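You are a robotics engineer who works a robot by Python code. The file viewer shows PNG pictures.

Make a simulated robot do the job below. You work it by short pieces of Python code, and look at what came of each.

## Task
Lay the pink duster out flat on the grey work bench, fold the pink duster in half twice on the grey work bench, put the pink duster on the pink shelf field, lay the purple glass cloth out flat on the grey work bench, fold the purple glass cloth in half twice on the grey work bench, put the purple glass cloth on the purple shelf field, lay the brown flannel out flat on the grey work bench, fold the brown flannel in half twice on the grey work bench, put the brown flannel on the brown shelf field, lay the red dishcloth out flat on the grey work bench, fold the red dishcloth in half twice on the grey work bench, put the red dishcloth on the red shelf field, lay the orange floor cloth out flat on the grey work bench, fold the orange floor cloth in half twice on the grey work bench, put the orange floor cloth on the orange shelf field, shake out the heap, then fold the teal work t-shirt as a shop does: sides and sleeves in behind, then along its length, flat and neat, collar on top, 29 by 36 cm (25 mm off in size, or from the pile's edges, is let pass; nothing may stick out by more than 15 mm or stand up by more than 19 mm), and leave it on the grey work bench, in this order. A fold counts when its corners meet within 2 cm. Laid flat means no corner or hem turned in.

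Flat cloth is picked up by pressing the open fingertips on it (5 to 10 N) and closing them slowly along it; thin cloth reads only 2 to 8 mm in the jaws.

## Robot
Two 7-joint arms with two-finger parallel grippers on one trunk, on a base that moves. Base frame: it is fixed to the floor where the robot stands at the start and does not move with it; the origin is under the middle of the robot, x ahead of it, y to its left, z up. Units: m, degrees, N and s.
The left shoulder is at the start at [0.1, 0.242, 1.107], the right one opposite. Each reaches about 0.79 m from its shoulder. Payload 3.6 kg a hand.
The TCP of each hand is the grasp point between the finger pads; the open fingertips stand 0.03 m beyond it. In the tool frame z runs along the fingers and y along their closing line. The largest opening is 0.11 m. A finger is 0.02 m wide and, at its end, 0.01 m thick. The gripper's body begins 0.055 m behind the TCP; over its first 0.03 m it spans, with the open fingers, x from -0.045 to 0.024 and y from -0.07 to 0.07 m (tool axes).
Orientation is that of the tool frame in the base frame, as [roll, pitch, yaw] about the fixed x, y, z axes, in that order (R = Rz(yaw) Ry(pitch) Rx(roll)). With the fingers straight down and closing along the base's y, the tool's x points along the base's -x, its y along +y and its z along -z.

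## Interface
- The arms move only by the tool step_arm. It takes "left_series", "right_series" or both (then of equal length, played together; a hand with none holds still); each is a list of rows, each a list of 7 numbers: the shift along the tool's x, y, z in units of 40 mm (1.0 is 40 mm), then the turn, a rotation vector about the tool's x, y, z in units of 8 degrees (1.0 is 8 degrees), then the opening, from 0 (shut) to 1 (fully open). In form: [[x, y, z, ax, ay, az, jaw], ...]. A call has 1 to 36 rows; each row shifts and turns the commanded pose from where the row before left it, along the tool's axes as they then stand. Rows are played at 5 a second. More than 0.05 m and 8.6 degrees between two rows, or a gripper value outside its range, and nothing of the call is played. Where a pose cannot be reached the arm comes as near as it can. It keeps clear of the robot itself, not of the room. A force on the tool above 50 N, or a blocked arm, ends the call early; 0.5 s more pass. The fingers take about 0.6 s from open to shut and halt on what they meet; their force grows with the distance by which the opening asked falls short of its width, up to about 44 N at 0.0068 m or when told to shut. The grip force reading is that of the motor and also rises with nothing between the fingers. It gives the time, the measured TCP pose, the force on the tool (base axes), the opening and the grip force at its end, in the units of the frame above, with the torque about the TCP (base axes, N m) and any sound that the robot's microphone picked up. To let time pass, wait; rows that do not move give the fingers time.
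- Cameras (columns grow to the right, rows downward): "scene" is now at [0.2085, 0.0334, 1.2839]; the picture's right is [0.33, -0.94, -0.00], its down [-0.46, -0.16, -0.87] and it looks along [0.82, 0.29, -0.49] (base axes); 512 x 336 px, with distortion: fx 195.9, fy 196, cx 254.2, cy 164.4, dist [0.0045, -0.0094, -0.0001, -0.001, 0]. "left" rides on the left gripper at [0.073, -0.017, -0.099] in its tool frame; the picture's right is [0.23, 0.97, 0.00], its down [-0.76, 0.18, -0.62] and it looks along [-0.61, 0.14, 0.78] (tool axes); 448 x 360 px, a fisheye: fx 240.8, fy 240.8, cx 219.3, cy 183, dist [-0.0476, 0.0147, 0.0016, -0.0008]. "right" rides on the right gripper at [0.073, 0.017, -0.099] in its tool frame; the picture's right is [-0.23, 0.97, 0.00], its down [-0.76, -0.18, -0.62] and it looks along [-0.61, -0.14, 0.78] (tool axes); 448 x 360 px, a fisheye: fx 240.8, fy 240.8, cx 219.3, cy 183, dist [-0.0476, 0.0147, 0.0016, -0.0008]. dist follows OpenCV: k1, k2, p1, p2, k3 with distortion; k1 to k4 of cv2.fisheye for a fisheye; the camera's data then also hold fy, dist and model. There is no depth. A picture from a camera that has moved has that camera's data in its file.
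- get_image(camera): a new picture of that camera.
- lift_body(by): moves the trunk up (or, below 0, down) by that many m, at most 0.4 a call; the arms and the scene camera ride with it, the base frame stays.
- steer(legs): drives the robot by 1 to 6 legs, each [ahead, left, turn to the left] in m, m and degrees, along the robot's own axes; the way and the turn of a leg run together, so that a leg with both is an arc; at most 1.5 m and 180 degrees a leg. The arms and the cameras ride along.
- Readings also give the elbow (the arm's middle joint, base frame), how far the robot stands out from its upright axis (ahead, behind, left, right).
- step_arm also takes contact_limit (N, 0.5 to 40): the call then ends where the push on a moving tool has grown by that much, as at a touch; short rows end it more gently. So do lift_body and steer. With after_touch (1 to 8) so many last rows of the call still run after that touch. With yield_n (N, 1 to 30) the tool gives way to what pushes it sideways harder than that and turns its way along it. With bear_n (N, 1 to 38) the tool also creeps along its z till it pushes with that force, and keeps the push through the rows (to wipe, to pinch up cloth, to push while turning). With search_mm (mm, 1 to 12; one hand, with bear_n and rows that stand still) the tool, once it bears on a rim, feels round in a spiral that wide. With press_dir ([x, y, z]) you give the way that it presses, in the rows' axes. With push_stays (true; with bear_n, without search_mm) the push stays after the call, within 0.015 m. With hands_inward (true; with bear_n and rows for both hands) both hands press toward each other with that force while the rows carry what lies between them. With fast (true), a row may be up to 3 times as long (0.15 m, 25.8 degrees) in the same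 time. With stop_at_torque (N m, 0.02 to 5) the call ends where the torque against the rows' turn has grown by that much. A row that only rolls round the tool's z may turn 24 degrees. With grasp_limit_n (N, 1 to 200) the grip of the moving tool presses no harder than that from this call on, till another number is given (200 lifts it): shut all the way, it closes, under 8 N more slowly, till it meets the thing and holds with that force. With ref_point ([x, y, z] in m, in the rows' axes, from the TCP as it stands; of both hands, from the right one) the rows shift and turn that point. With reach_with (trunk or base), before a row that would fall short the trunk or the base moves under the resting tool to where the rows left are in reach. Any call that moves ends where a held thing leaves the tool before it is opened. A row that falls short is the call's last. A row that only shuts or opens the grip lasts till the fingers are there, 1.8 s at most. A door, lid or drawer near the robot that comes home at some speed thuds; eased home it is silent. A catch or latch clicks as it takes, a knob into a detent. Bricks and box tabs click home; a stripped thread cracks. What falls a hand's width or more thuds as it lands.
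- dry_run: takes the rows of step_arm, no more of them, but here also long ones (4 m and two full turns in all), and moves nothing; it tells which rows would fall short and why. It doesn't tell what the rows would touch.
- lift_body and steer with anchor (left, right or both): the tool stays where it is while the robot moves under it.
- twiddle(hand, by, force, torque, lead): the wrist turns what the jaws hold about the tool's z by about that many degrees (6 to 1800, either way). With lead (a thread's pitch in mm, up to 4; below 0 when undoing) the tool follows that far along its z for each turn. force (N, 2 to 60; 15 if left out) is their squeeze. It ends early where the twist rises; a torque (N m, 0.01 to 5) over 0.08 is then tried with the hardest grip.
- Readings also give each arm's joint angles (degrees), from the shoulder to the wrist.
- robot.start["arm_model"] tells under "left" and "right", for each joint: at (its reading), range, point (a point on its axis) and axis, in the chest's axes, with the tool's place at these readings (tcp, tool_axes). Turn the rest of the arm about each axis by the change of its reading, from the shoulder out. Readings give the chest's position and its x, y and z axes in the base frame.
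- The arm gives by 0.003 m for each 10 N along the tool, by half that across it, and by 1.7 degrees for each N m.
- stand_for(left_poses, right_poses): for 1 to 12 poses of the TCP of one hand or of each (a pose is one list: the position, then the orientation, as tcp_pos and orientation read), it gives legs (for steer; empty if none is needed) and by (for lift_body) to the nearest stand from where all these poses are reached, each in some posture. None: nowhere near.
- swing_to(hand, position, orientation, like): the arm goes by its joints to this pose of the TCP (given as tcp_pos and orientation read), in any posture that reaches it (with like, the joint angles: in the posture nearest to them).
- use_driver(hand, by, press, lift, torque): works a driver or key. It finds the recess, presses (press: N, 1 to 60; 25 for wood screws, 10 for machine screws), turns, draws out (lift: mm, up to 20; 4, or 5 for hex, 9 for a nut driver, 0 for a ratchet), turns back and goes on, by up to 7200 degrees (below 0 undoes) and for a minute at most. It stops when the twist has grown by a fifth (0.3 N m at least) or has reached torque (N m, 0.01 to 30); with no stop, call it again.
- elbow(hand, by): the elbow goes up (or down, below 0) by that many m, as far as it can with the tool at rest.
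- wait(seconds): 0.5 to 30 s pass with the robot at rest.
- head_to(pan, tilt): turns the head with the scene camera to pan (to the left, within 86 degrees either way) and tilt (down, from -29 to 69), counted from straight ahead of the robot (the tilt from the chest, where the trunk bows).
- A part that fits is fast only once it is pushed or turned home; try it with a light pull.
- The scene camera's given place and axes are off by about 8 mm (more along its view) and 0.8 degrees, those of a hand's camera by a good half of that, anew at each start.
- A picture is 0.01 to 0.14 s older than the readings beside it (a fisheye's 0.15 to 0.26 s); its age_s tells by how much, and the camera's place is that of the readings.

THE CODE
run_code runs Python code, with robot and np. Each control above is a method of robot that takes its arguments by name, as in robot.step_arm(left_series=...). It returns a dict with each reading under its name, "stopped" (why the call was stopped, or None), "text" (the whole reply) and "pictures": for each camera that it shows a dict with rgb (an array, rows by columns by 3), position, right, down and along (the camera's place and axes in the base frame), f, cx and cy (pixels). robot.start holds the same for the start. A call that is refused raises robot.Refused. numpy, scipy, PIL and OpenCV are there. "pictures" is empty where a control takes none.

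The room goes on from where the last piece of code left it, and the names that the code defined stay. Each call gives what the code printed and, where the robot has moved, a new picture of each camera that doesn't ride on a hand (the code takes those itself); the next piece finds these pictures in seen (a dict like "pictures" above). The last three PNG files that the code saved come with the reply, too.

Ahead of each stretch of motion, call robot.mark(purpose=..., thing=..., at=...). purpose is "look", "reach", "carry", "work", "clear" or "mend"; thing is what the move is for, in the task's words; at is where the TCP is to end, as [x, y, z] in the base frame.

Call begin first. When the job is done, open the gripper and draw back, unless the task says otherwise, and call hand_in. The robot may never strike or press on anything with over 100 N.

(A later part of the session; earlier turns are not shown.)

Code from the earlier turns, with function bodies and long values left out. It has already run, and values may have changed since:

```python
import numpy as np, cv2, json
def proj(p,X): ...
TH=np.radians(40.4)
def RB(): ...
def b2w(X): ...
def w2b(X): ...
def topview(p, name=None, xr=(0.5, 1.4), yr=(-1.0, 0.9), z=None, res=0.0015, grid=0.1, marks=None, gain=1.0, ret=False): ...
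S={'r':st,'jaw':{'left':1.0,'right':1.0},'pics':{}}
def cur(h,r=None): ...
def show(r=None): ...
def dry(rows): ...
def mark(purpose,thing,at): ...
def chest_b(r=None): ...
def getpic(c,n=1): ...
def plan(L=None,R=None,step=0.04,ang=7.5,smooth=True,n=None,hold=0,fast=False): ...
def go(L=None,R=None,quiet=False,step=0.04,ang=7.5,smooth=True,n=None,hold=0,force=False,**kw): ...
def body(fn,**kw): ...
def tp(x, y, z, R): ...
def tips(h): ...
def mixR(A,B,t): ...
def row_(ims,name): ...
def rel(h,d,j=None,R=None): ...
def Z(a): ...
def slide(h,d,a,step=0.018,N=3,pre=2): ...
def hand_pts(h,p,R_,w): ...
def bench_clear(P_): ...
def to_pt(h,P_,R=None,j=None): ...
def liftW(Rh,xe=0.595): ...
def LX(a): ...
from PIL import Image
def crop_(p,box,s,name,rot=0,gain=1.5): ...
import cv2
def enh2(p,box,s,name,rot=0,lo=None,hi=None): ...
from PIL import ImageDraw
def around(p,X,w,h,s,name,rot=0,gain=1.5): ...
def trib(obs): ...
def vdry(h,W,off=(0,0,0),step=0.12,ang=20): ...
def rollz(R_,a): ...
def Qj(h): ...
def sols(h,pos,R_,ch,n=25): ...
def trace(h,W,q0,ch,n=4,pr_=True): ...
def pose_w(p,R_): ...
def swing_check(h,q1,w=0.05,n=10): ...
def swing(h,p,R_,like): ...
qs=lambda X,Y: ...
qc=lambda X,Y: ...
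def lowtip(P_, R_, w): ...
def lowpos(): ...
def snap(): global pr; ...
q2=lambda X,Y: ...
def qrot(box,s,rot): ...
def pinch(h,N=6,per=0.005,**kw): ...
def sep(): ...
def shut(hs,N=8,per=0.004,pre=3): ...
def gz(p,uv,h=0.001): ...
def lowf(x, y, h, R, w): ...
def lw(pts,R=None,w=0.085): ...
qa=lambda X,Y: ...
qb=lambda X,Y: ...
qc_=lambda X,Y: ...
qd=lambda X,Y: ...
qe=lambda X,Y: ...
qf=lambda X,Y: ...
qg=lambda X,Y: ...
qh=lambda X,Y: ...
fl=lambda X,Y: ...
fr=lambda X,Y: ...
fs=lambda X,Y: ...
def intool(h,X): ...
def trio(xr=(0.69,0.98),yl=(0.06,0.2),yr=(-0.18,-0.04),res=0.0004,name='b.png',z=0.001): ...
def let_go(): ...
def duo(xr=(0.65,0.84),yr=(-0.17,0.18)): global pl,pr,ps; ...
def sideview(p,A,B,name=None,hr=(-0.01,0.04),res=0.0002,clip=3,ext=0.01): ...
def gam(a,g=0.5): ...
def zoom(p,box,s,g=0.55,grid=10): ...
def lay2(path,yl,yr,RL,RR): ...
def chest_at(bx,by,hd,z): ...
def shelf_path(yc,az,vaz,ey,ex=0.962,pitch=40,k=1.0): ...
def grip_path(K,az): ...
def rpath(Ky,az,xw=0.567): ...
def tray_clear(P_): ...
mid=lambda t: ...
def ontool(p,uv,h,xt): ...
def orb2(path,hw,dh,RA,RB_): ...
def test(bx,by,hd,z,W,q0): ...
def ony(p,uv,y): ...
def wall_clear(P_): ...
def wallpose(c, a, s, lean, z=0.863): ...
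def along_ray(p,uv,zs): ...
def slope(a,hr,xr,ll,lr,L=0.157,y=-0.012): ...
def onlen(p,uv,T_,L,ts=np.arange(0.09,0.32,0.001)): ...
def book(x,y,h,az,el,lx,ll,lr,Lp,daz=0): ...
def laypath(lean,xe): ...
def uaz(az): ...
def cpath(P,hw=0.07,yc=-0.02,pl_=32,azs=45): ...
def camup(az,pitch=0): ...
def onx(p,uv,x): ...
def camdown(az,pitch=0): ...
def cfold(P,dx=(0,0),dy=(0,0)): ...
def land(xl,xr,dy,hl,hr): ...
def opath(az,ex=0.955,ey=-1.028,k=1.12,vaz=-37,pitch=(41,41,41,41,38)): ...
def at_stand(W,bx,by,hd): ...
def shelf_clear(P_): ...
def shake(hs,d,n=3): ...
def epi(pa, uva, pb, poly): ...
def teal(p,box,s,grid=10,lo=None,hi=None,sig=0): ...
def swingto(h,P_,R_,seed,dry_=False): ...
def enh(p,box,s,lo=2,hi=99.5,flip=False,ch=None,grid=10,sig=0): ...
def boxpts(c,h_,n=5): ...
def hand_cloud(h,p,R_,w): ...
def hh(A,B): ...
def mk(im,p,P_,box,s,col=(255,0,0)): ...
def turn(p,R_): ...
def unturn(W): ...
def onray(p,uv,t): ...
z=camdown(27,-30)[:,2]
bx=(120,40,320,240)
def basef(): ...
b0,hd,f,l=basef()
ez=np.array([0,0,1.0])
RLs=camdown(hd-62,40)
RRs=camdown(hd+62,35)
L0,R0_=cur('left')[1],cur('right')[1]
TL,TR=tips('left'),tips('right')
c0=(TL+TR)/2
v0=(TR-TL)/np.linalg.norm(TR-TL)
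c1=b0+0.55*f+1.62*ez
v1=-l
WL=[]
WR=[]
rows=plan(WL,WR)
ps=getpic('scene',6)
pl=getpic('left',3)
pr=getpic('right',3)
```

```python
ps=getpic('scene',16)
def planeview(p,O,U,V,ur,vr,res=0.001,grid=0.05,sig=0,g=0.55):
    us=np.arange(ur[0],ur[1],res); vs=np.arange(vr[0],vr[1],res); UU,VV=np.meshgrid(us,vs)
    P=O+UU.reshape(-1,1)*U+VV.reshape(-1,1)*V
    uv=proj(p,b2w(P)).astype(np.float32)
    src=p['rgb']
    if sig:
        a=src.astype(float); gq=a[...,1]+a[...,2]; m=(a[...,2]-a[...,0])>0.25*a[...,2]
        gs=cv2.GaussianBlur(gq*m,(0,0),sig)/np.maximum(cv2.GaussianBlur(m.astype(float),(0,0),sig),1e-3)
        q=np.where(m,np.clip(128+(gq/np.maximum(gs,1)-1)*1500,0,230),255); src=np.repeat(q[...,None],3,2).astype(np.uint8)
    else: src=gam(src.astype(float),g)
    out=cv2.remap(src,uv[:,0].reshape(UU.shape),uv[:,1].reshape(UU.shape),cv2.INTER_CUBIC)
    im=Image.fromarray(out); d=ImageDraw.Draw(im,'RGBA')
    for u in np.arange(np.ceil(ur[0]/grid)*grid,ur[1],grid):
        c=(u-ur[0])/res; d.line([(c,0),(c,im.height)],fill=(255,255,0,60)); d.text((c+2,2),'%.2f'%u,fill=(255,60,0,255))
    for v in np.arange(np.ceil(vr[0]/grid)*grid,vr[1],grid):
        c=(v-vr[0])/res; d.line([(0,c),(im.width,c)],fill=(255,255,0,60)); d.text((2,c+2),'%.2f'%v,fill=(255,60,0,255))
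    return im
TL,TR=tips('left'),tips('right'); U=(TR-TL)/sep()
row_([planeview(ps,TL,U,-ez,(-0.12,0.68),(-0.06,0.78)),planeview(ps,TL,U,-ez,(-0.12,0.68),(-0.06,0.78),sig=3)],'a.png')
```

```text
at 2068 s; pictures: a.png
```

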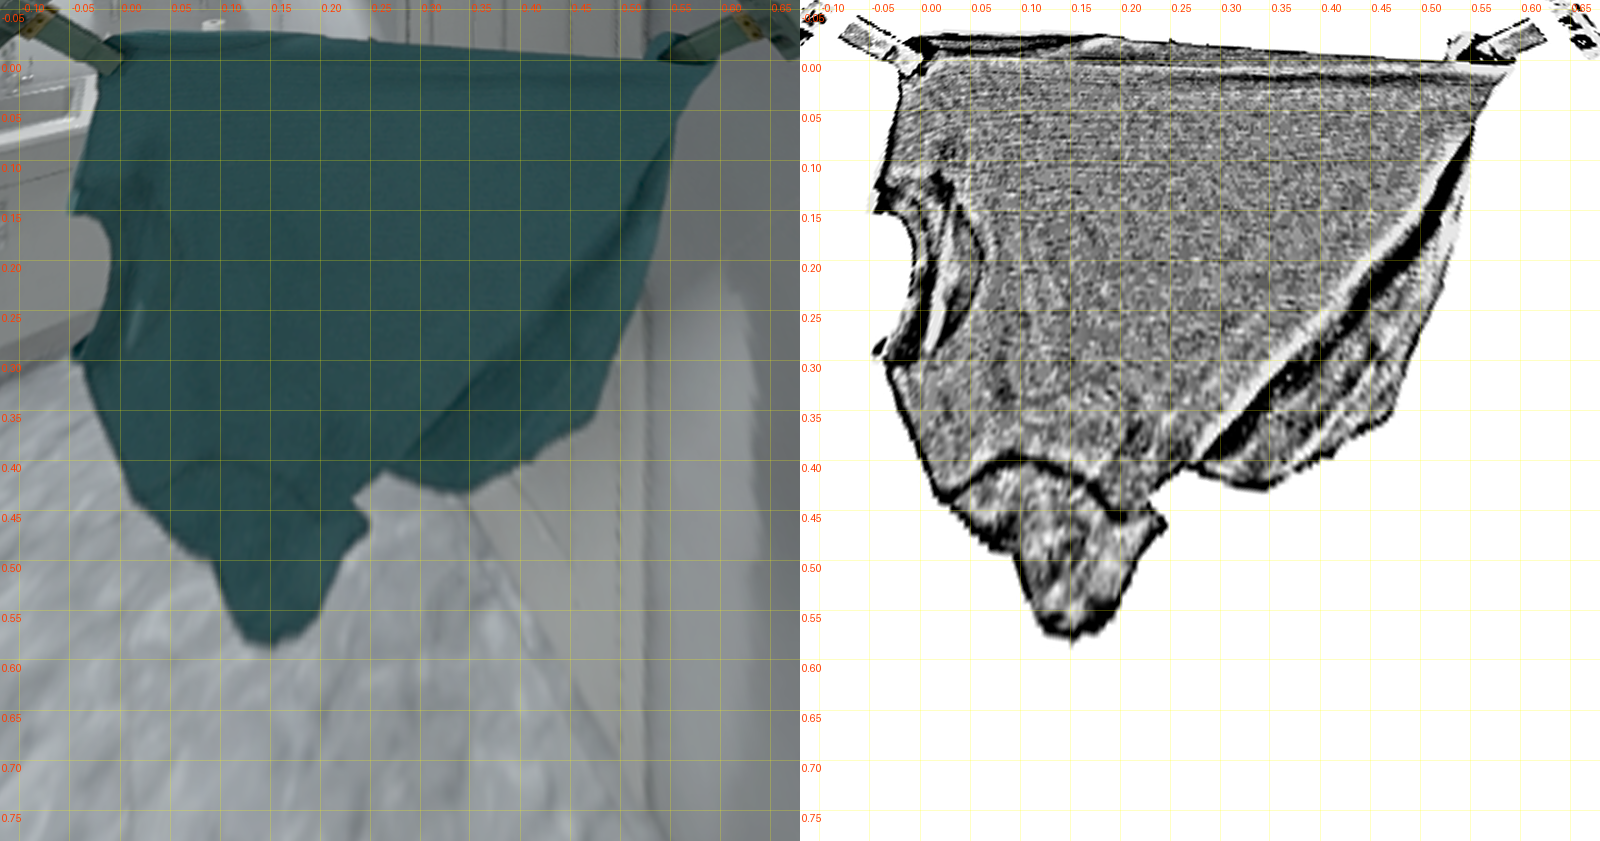

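```python
ps=getpic('scene',40)
row_([enh(ps,(95,95,180,190),9,lo=1,hi=99),enh(ps,(95,95,180,190),9,sig=4,lo=2,hi=98)],'a.png')
pr=getpic('right',12); pl=getpic('left',12)
row_([enh(pr,(270,0,360,170),5,lo=1,hi=99),enh(pl,(90,0,280,200),4,lo=1,hi=99)],'c.png')
```

```text
at 2068 s; pictures: a.png, c.png
```

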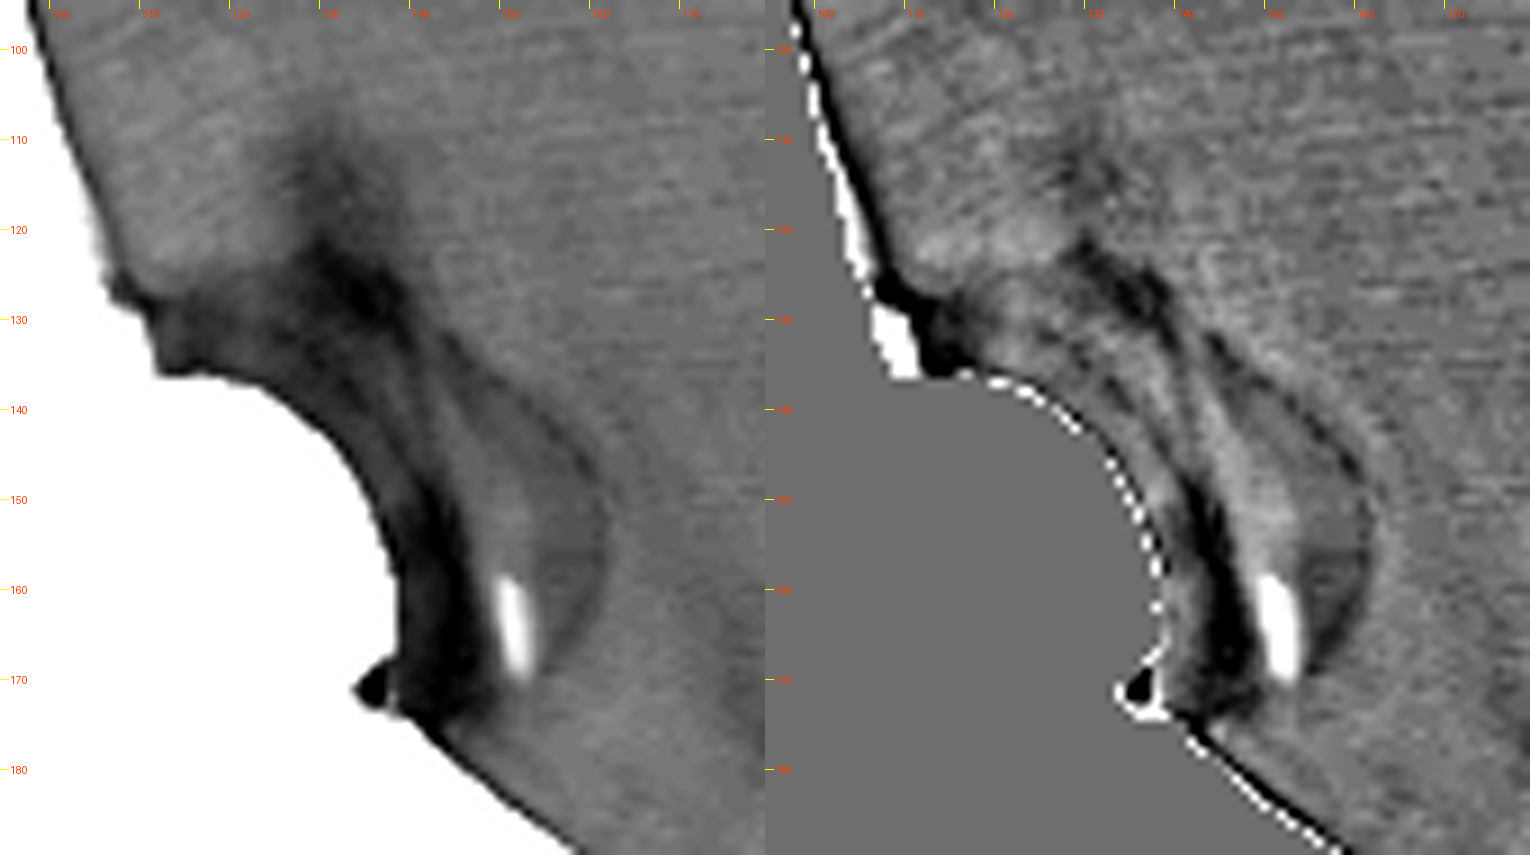

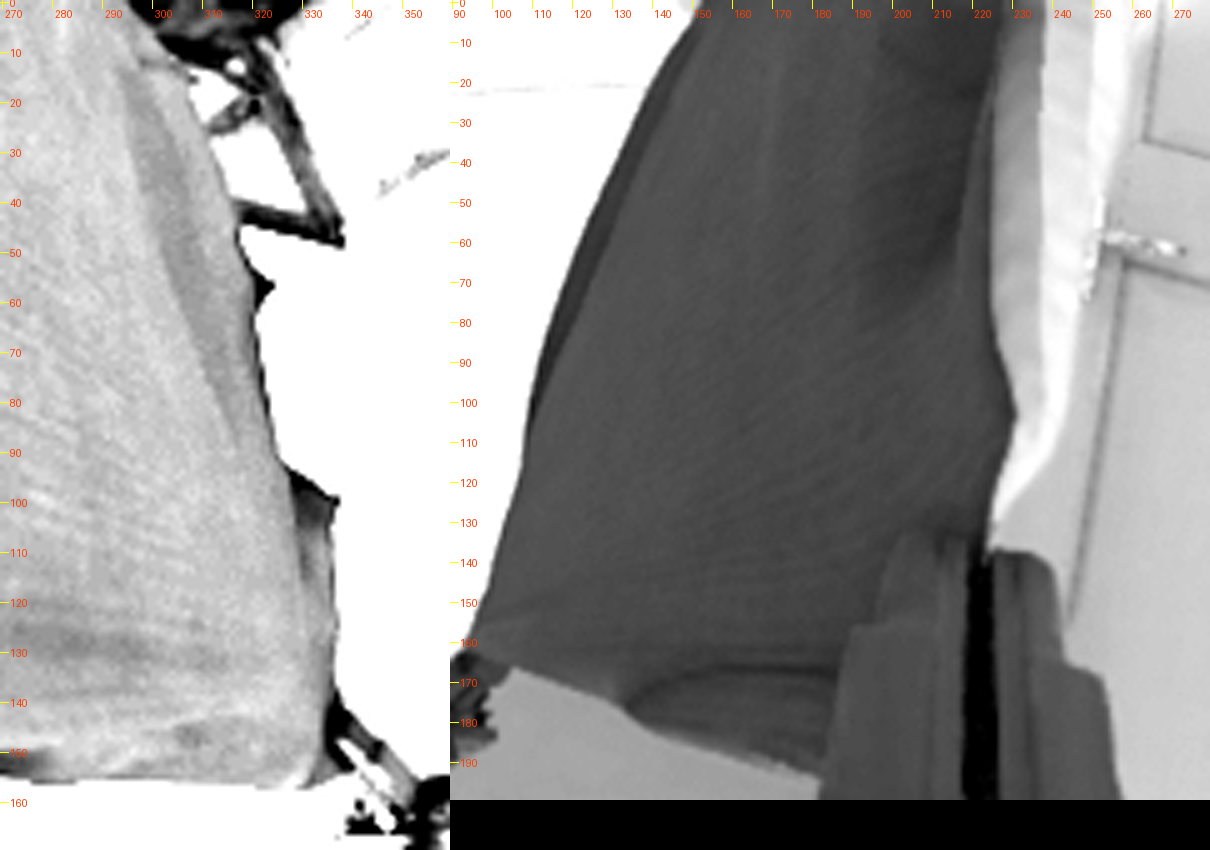

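```python
mark('work','teal work t-shirt',cur('left')[0])
r=shake(['left','right'],-0.07*ez-0.04*f,2)
r=body('wait',seconds=1.0); show(r)
ps=getpic('scene',12); TL,TR=tips('left'),tips('right'); U=(TR-TL)/sep()
row_([planeview(ps,TL,U,-ez,(-0.12,0.68),(-0.06,0.70)),planeview(ps,TL,U,-ez,(-0.12,0.68),(-0.06,0.70),sig=3)],'a.png')
pr=getpic('right',4); zoom(pr,(100,0,360,260),3,0.5,grid=20).save('c.png')
```

```text
t 2071.1 stopped: None
  left [0.409  0.8027 1.6417] [-6.6 49.9  0.2] F [ 1.3 -1.5 -1.1] w 0.0023 g 44.1 q [126, 56, -120, 78, -54, 72, 107]
  right [0.893  0.4702 1.6361] [117.7  55.2  -0.2] F [-1.9  2.2 -0.1] w 0.0028 g 38.5 q [63, 28, 1, 81, 128, -138, 18]
  base [0.349 0.192] 55.6 chest [0.352 0.192 1.623] bow 0.0 trunk [-0.737, 0.026]
at 2073 s; pictures: scene, a.png, c.png
```

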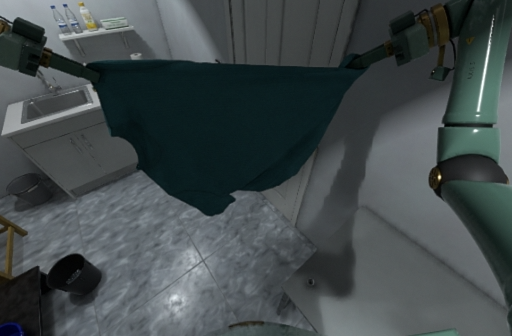

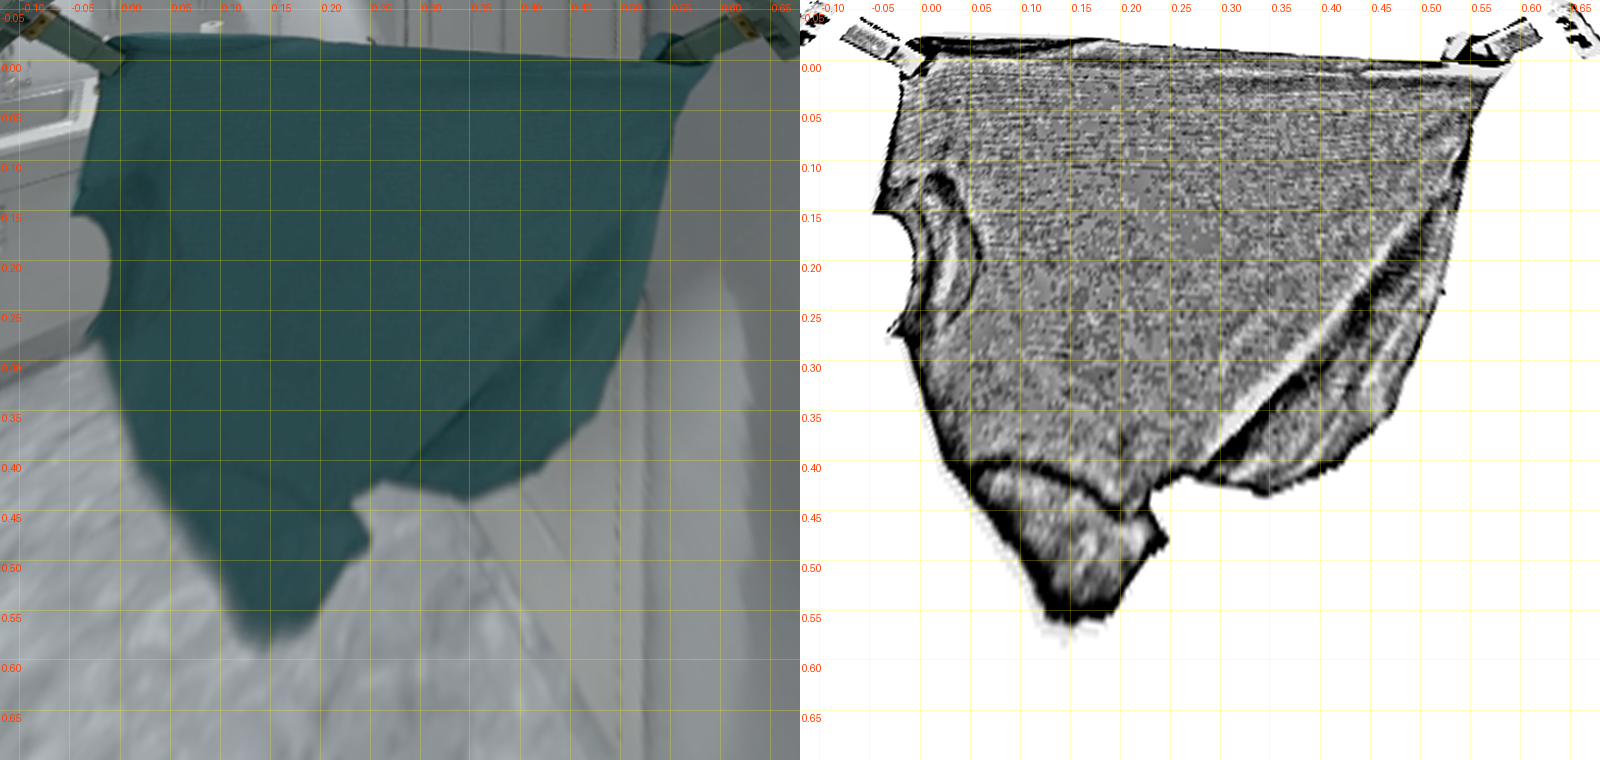

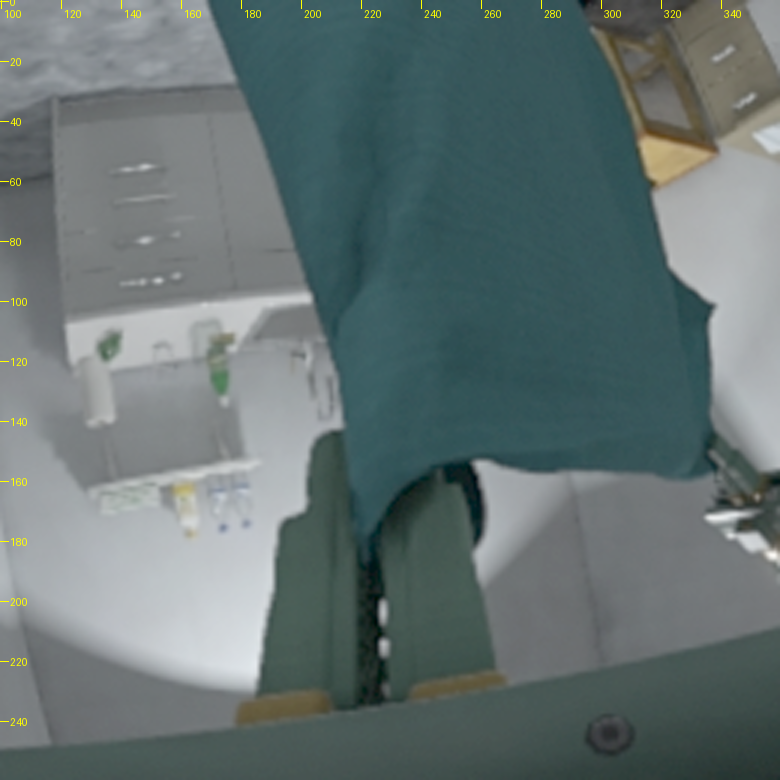

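```python
b0,hd,f,l=basef()
mark('carry','teal work t-shirt',[0.92,0.28,1.63])
r=body('steer',legs=[[0,0,-hd],[0.375-b0[0],-0.02-b0[1],0]]); show(r)
r=body('head_to',pan=0,tilt=52)
ps=getpic('scene',8); print(tips('left'),tips('right'))
zoom(ps,(0,0,512,336),2.4,0.6,grid=50).save('a.png')
TL,TR=tips('left'),tips('right'); U=(TR-TL)/sep()
row_([planeview(ps,TL,U,-ez,(-0.12,0.68),(-0.06,0.70)),planeview(ps,TL,U,-ez,(-0.12,0.68),(-0.06,0.70),sig=3)],'b.png')
```

```text
t 2077.7 stopped: None
  left [0.9135 0.2794 1.6382] [-61.9  50.2   0.2] F [ 0.5 -2.5 -0.2] w 0.0023 g 44.4 q [126, 56, -120, 78, -54, 71, 108]
  right [ 0.9149 -0.307   1.6356] [62.3 55.2 -0.2] F [-0.   3.5 -0.2] w 0.0028 g 37.9 q [63, 28, 1, 81, 128, -138, 18]
  base [ 0.378 -0.021] 0.1 chest [ 0.38  -0.021  1.623] bow 0.0 trunk [-0.737, 0.026]
[0.92616554 0.25572762 1.62009683] [ 0.92583447 -0.28662954  1.61752164]
at 2079 s; pictures: scene, a.png, b.png
```

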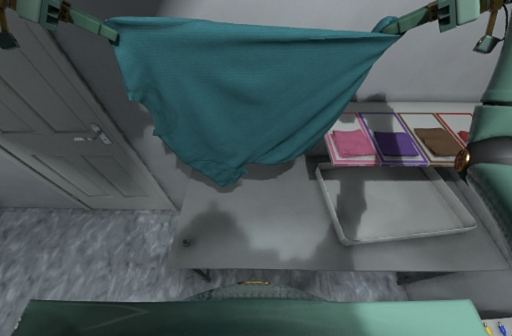

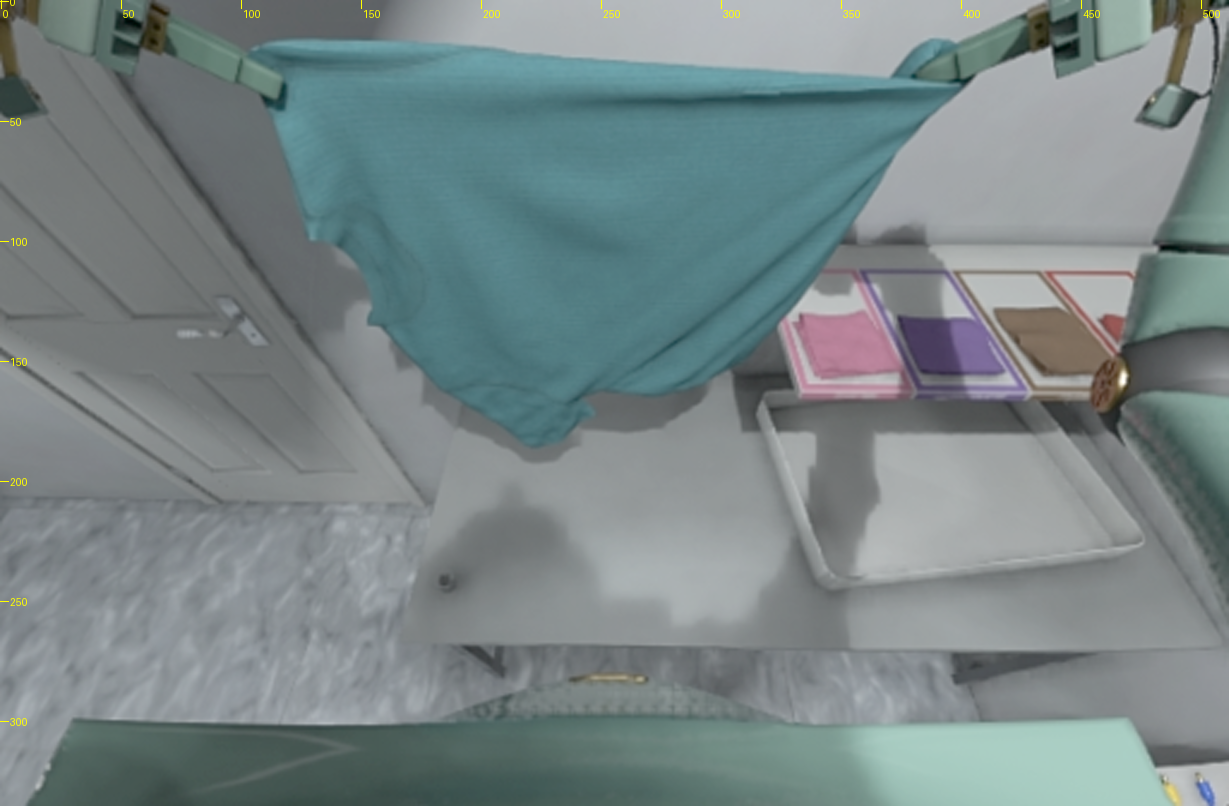

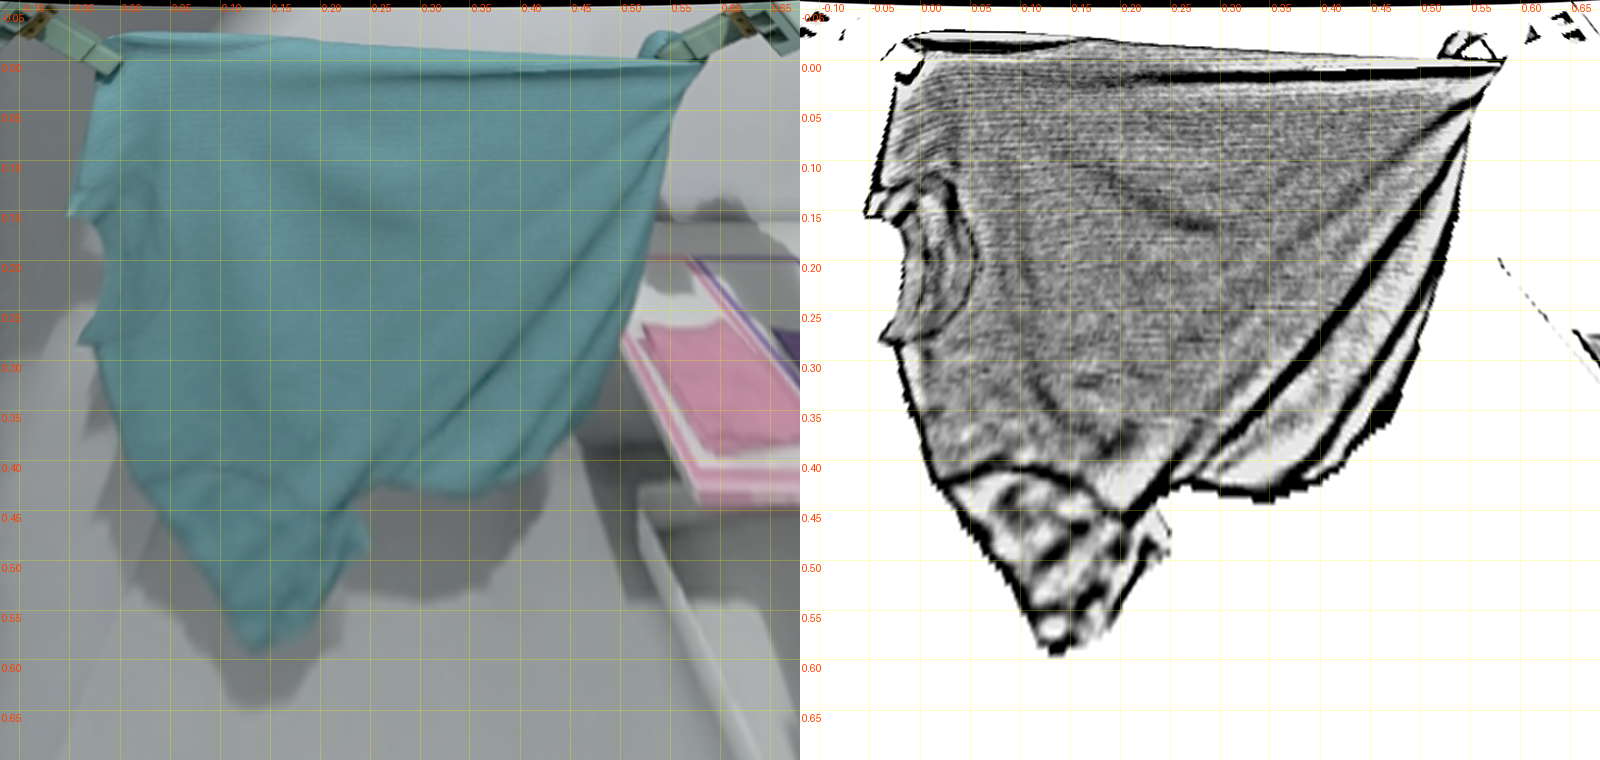

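```python
topview(ps,'a.png',xr=(0.5,1.35),yr=(-0.7,0.5),res=0.0012,grid=0.1,gain=1.3)
topview(ps,'b.png',xr=(0.6,1.35),yr=(-0.7,-0.2),z=0.885,res=0.001,grid=0.05,gain=1.3)
YC=-0.042; HW=0.273
RaL,RaR=camdown(-55,42),camdown(55,42); RbL,RbR=camdown(-30,52),camdown(25,52)
ch=(np.array([0.26,-0.042,1.15]),np.eye(3))
for h,sg,Ra,Rb in(('left',1,RaL,RbL),('right',-1,RaR,RbR)):
    W=[(tp(0.80,YC+sg*HW,1.147,cur(h)[1]),cur(h)[1]),(tp(0.80,YC+sg*HW,1.0,Ra),Ra),(tp(0.985,YC+sg*HW,0.85,Rb),Rb)]
    trace(h,W,S['r'][h+'_joint angles'],ch)
```

```text
[ 127   57 -120   81  -54   70  109] e 0.000 elbow [0.44 0.45 1.25]
   [ 115   62 -124   92  -55   45  119] e 0.000 elbow [0.44 0.46 1.21]
   [  80   14 -120   11  -45   52  117] e 0.006 elbow [0.58 0.25 1.08]
   [  62   30    1   82  130 -138   19] e 0.000 elbow [ 0.53 -0.44  1.05]
   [  42   21    9   92  110 -136   10] e 0.000 elbow [ 0.5  -0.4   0.96]
   [ 71   8   2  13  42 -64 -25] e 0.000 elbow [ 0.58 -0.33  1.08]
at 2079 s; pictures: a.png, b.png
```

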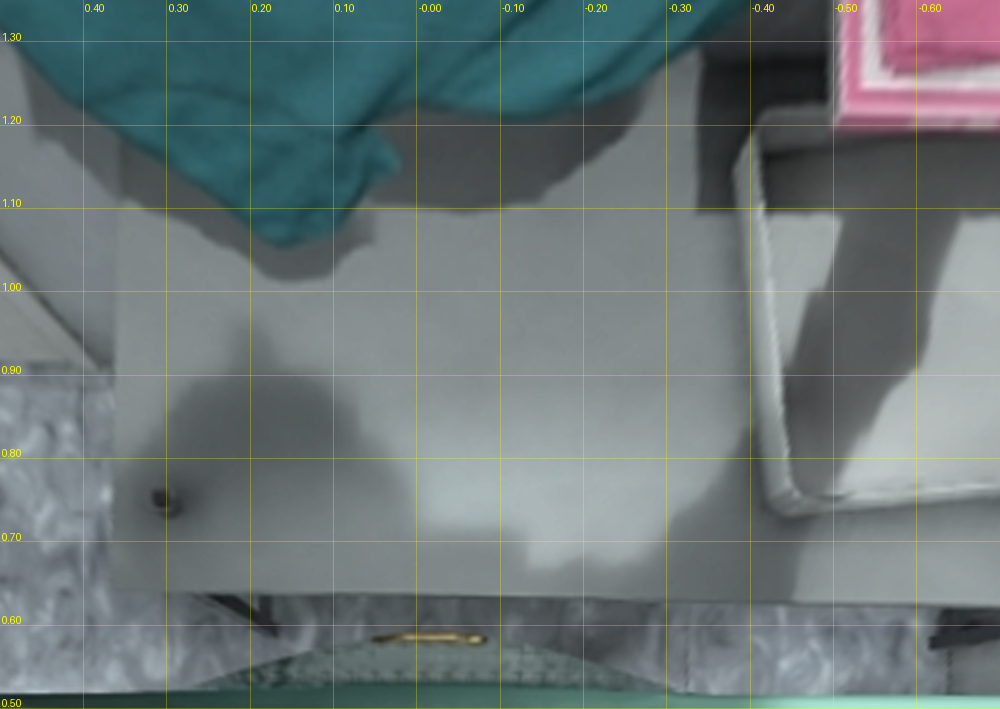

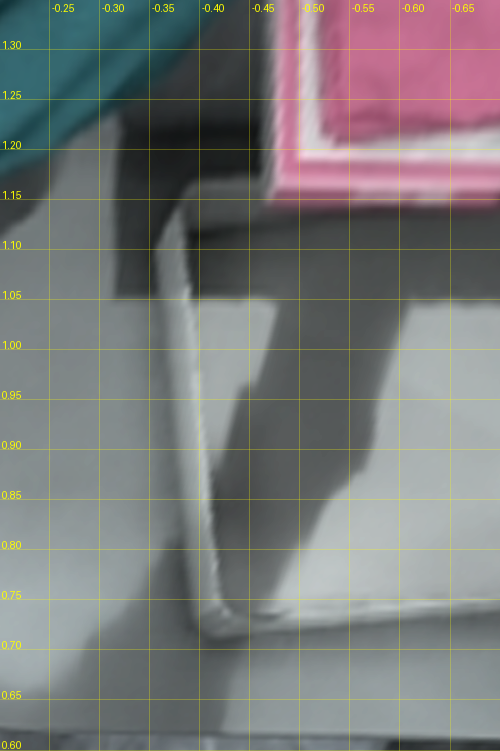

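```python
print(w2b([0,0,0]))
b0,hd,f,l=basef()
mark('carry','teal work t-shirt',[0.96,0.24,0.87])
r=body('steer',legs=[[-0.44,YC-b0[1]-0.006,0]]); show(r)
r=body('lift_body',by=-0.4); show(r)
ps=getpic('scene',4); print(tips('left'),tips('right'))
zoom(ps,(0,0,512,336),2.2,0.6,grid=50).save('a.png')
```

```text
[0. 0. 0.]
t 2082.4 stopped: None
  left [0.4649 0.2505 1.6372] [-61.5  50.    0.1] F [ 0.8 -3.2 -0.2] w 0.0023 g 44.3 q [126, 56, -120, 78, -54, 71, 108]
  right [ 0.469  -0.3346  1.6354] [62.3 55.2  0.1] F [-0.1  2.5 -0.4] w 0.0028 g 37.2 q [63, 28, 1, 81, 128, -138, 18]
  base [-0.071 -0.054] 0.3 chest [-0.069 -0.049  1.623] bow 0.1 trunk [-0.737, 0.026]
t 2088.0 stopped: None
  left [0.4613 0.2498 1.2398] [-61.7  50.    0.2] F [-0.5 -2.6 -1.1] w 0.0023 g 44.3 q [113, 66, -85, 90, -77, 81, 120]
  right [ 0.4645 -0.3349  1.2358] [62.5 55.4  0. ] F [ 0.4  2.9 -0.7] w 0.0028 g 38.4 q [72, 54, -27, 92, 135, -101, 3]
  base [-0.071 -0.054] 0.3 chest [-0.028 -0.051  1.221] bow 6.9 trunk [-0.337, 0.426]
[0.47228293 0.22960586 1.22051649] [ 0.47590204 -0.31301215  1.21876469]
at 2089 s; pictures: scene, a.png
```

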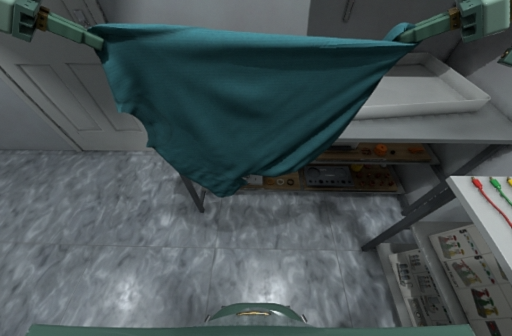

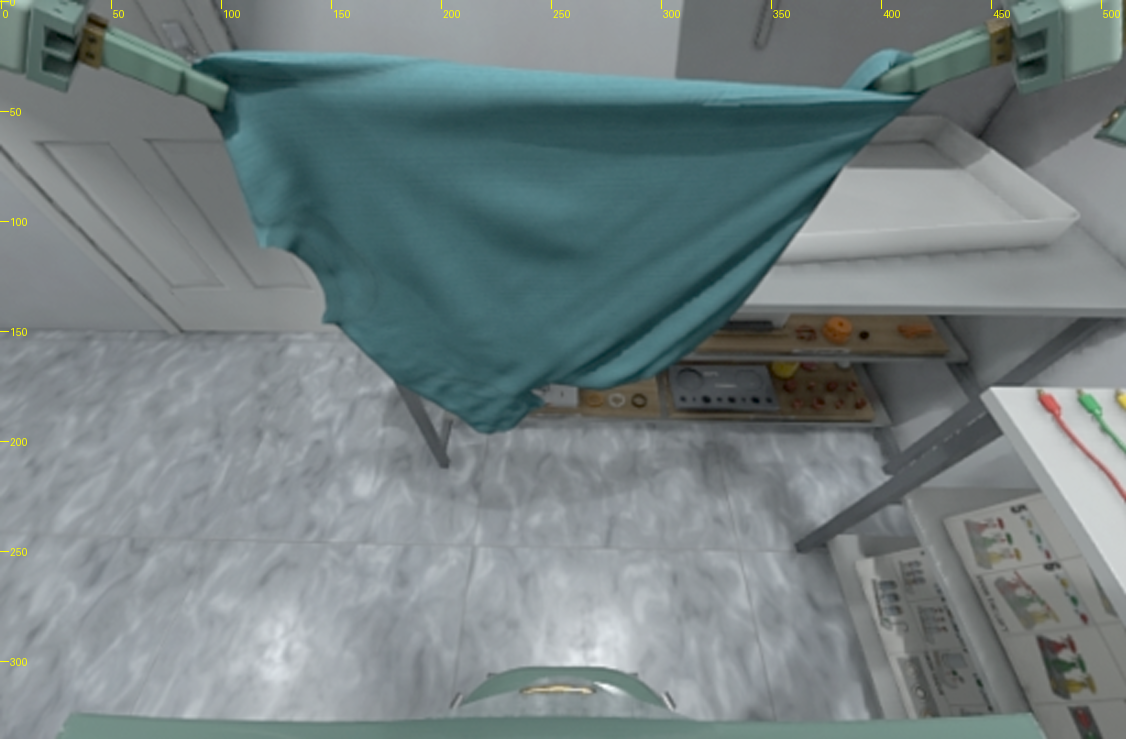

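```python
HW=0.2715
def two(x,z,RL_,RR_,yc=None,hw=None,j=0):
    yc=YC if yc is None else yc; hw=HW if hw is None else hw
    return to_pt('left',(x,yc+hw,z),RL_,j),to_pt('right',(x,yc-hw,z),RR_,j)
a,b=two(0.47,0.975,RaL,RaR)
mark('work','teal work t-shirt',[0.96,0.24,0.87])
r=go(L=[a],R=[b]); print(sep())
r=body('steer',legs=[[0.365,0,0]]); show(r); print(tips('left'),tips('right'))
ps=getpic('scene',4)
zoom(ps,(0,0,512,336),2.2,0.6,grid=50).save('a.png')
```

```text
t 2090.8 stopped: None
  left [0.4582 0.2486 0.9932] [-55.3  48.1   0.1] F [-0.8 -2.2 -0.9] w 0.0023 g 44.1 q [83, 70, -90, 99, -75, 43, 124]
  right [ 0.459  -0.3312  0.996 ] [55.1 48.1 -0.1] F [ 0.1  2.6 -1.1] w 0.0028 g 38.9 q [36, 54, -23, 101, 107, -75, -13]
  base [-0.071 -0.054] 0.3 chest [-0.029 -0.051  1.221] bow 6.8 trunk [-0.337, 0.426]
0.5432631409570029
t 2095.6 stopped: None
  left [0.8179 0.2471 0.9935] [-55.4  48.1   0.1] F [-0.3 -1.9 -0.9] w 0.0023 g 44.2 q [83, 70, -90, 99, -76, 43, 124]
  right [ 0.8164 -0.3312  0.9954] [55.  48.1 -0.1] F [-0.6  2.4 -1. ] w 0.0028 g 38.2 q [36, 54, -23, 101, 107, -75, -13]
  base [ 0.284 -0.05 ] 0.1 chest [ 0.329 -0.049  1.222] bow 6.8 trunk [-0.334, 0.429]
[0.83063096 0.22877755 0.97346505] [ 0.8292655  -0.31295646  0.97536505]
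at 2096 s; pictures: scene, a.png
```

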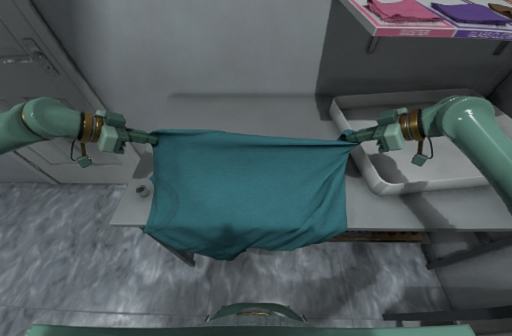

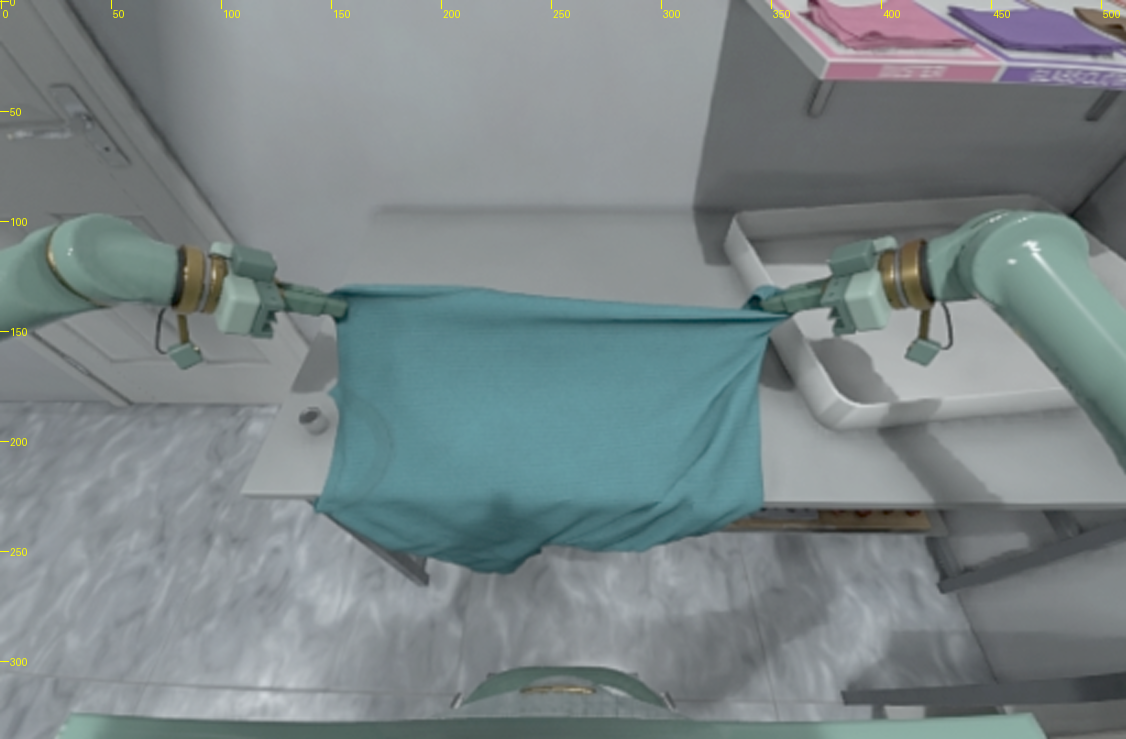

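```python
a1,b1=two(0.90,0.92,mixR(RaL,RbL,0.5),mixR(RaR,RbR,0.5)); a2,b2=two(0.955,0.848,RbL,RbR)
r=go(L=[a1,a2],R=[b1,b2],step=0.025,hold=1); print(tips('left'),tips('right'))
ps=getpic('scene',8)
zoom(ps,(80,70,420,290),3.6,0.6,grid=20).save('a.png')
topview(ps,'b.png',xr=(0.45,1.1),yr=(-0.5,0.42),res=0.0008,grid=0.05,gain=1.4)
```

```text
t 2099.2 stopped: None
  left [0.9401 0.2374 0.8734] [-29.8  37.9  -0.3] F [-1.9 -0.4  0.4] w 0.0028 g 43.9 q [79, 42, -98, 65, -95, 34, 161]
  right [ 0.9371 -0.3221  0.8709] [25.3 38.1 -0.1] F [-1.   0.4  0.5] w 0.0028 g 38.5 q [48, 31, -36, 69, 68, -66, 8]
  base [ 0.284 -0.05 ] 0.1 chest [ 0.33  -0.049  1.222] bow 6.9 trunk [-0.334, 0.429]
[0.9560536  0.22808853 0.8497278 ] [ 0.95388504 -0.31420927  0.84729199]
at 2100 s; pictures: scene, a.png, b.png
```

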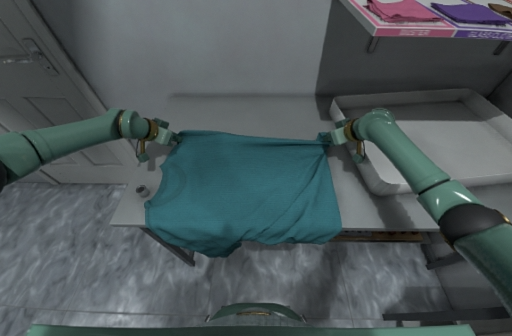

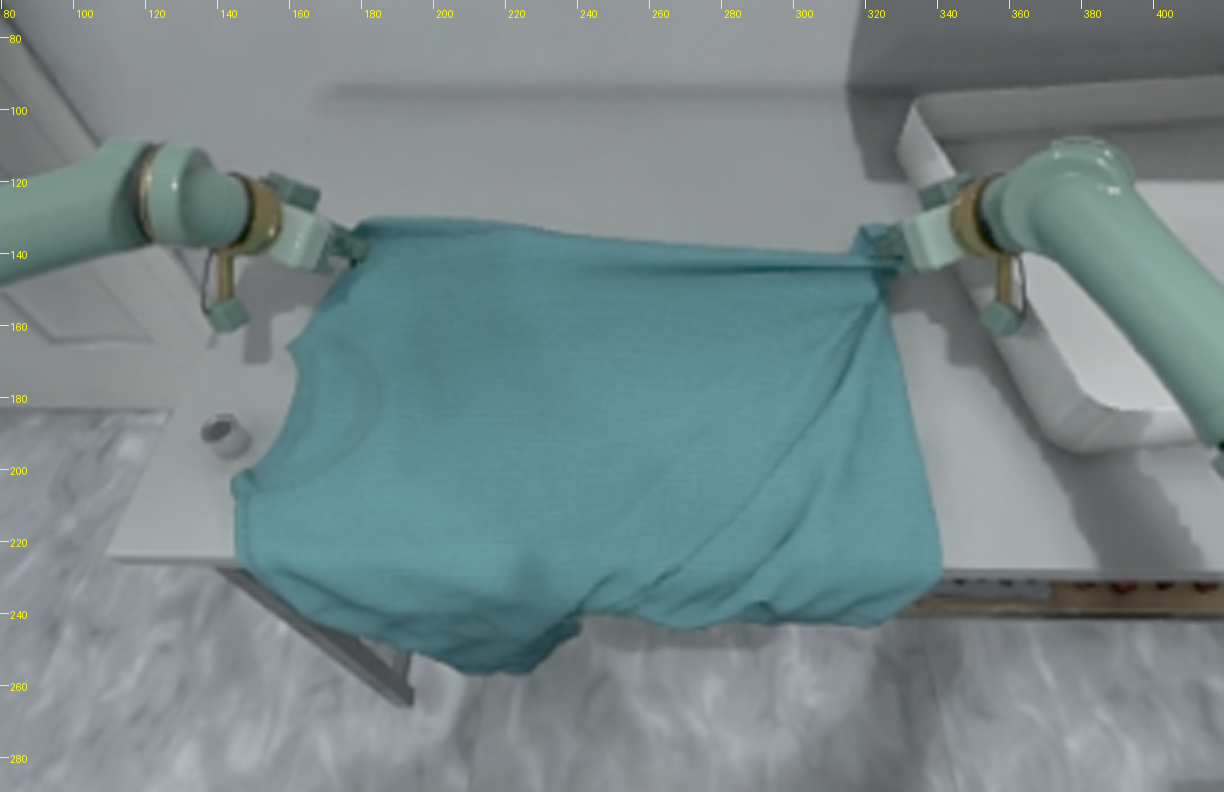

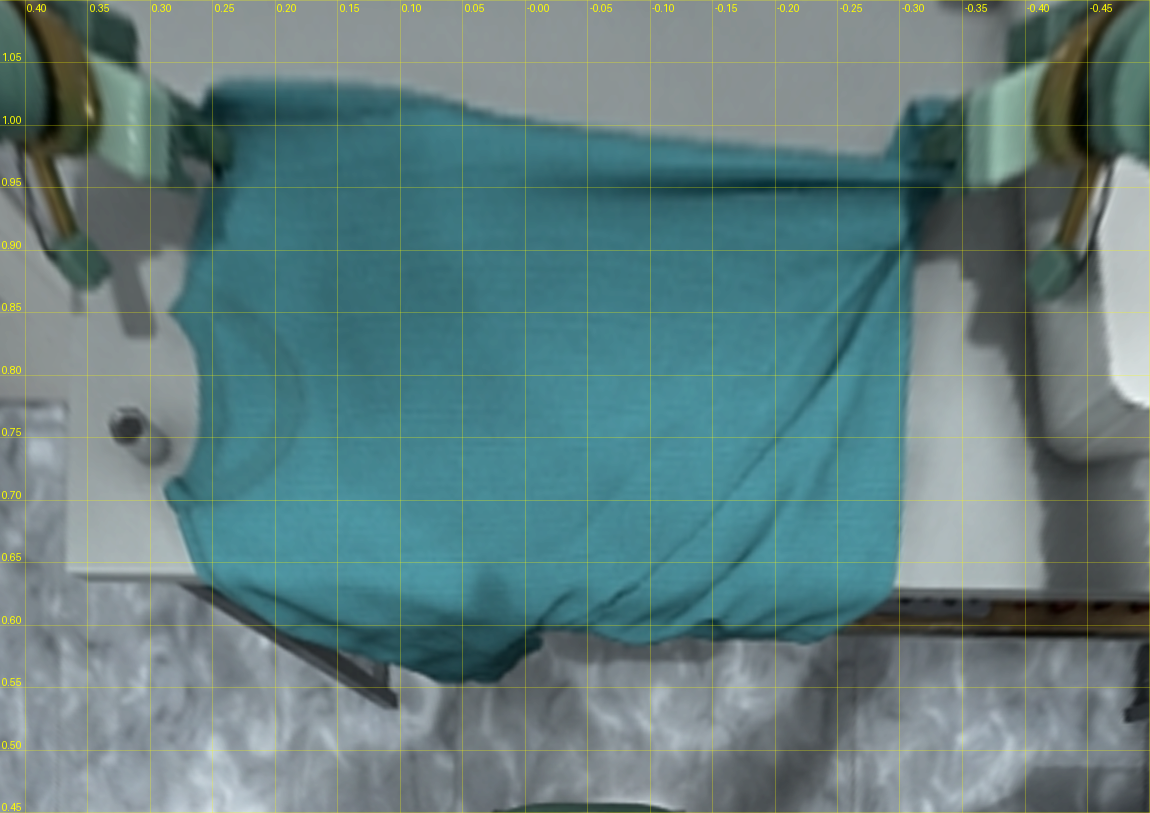

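```python
mark('work','teal work t-shirt',[0.905,0.24,0.87])
WL=[];WR=[]
for x,z,t in((0.87,1.03,0.5),(0.72,1.10,0),(0.685,1.075,0),(0.80,1.03,0.3),(0.885,0.93,0.7),(0.918,0.845,1)):
    a,b=two(x,z,mixR(RaL,RbL,t),mixR(RaR,RbR,t)); WL.append(a); WR.append(b)
r=go(L=WL,R=WR,step=0.04,hold=1); print(tips('left'),tips('right'))
ps=getpic('scene',8)
topview(ps,'b.png',xr=(0.45,1.1),yr=(-0.5,0.42),res=0.0008,grid=0.05,gain=1.4)
```

```text
t 2104.5 stopped: None
  left [0.9014 0.2406 0.8679] [-30.1  38.1  -0.2] F [-0.4 -0.8 -0.9] w 0.0028 g 44.0 q [76, 49, -94, 78, -109, 34, 172]
  right [ 0.9022 -0.3215  0.8704] [25.  37.9  0.1] F [-0.6  0.5 -0.5] w 0.0028 g 38.5 q [40, 34, -32, 81, 66, -69, 13]
  base [ 0.284 -0.05 ] 0.1 chest [ 0.33 -0.05  1.22] bow 6.9 trunk [-0.334, 0.429]
[0.91732555 0.23120284 0.84429209] [ 0.91885715 -0.313644    0.84672751]
at 2106 s; pictures: scene, b.png
```

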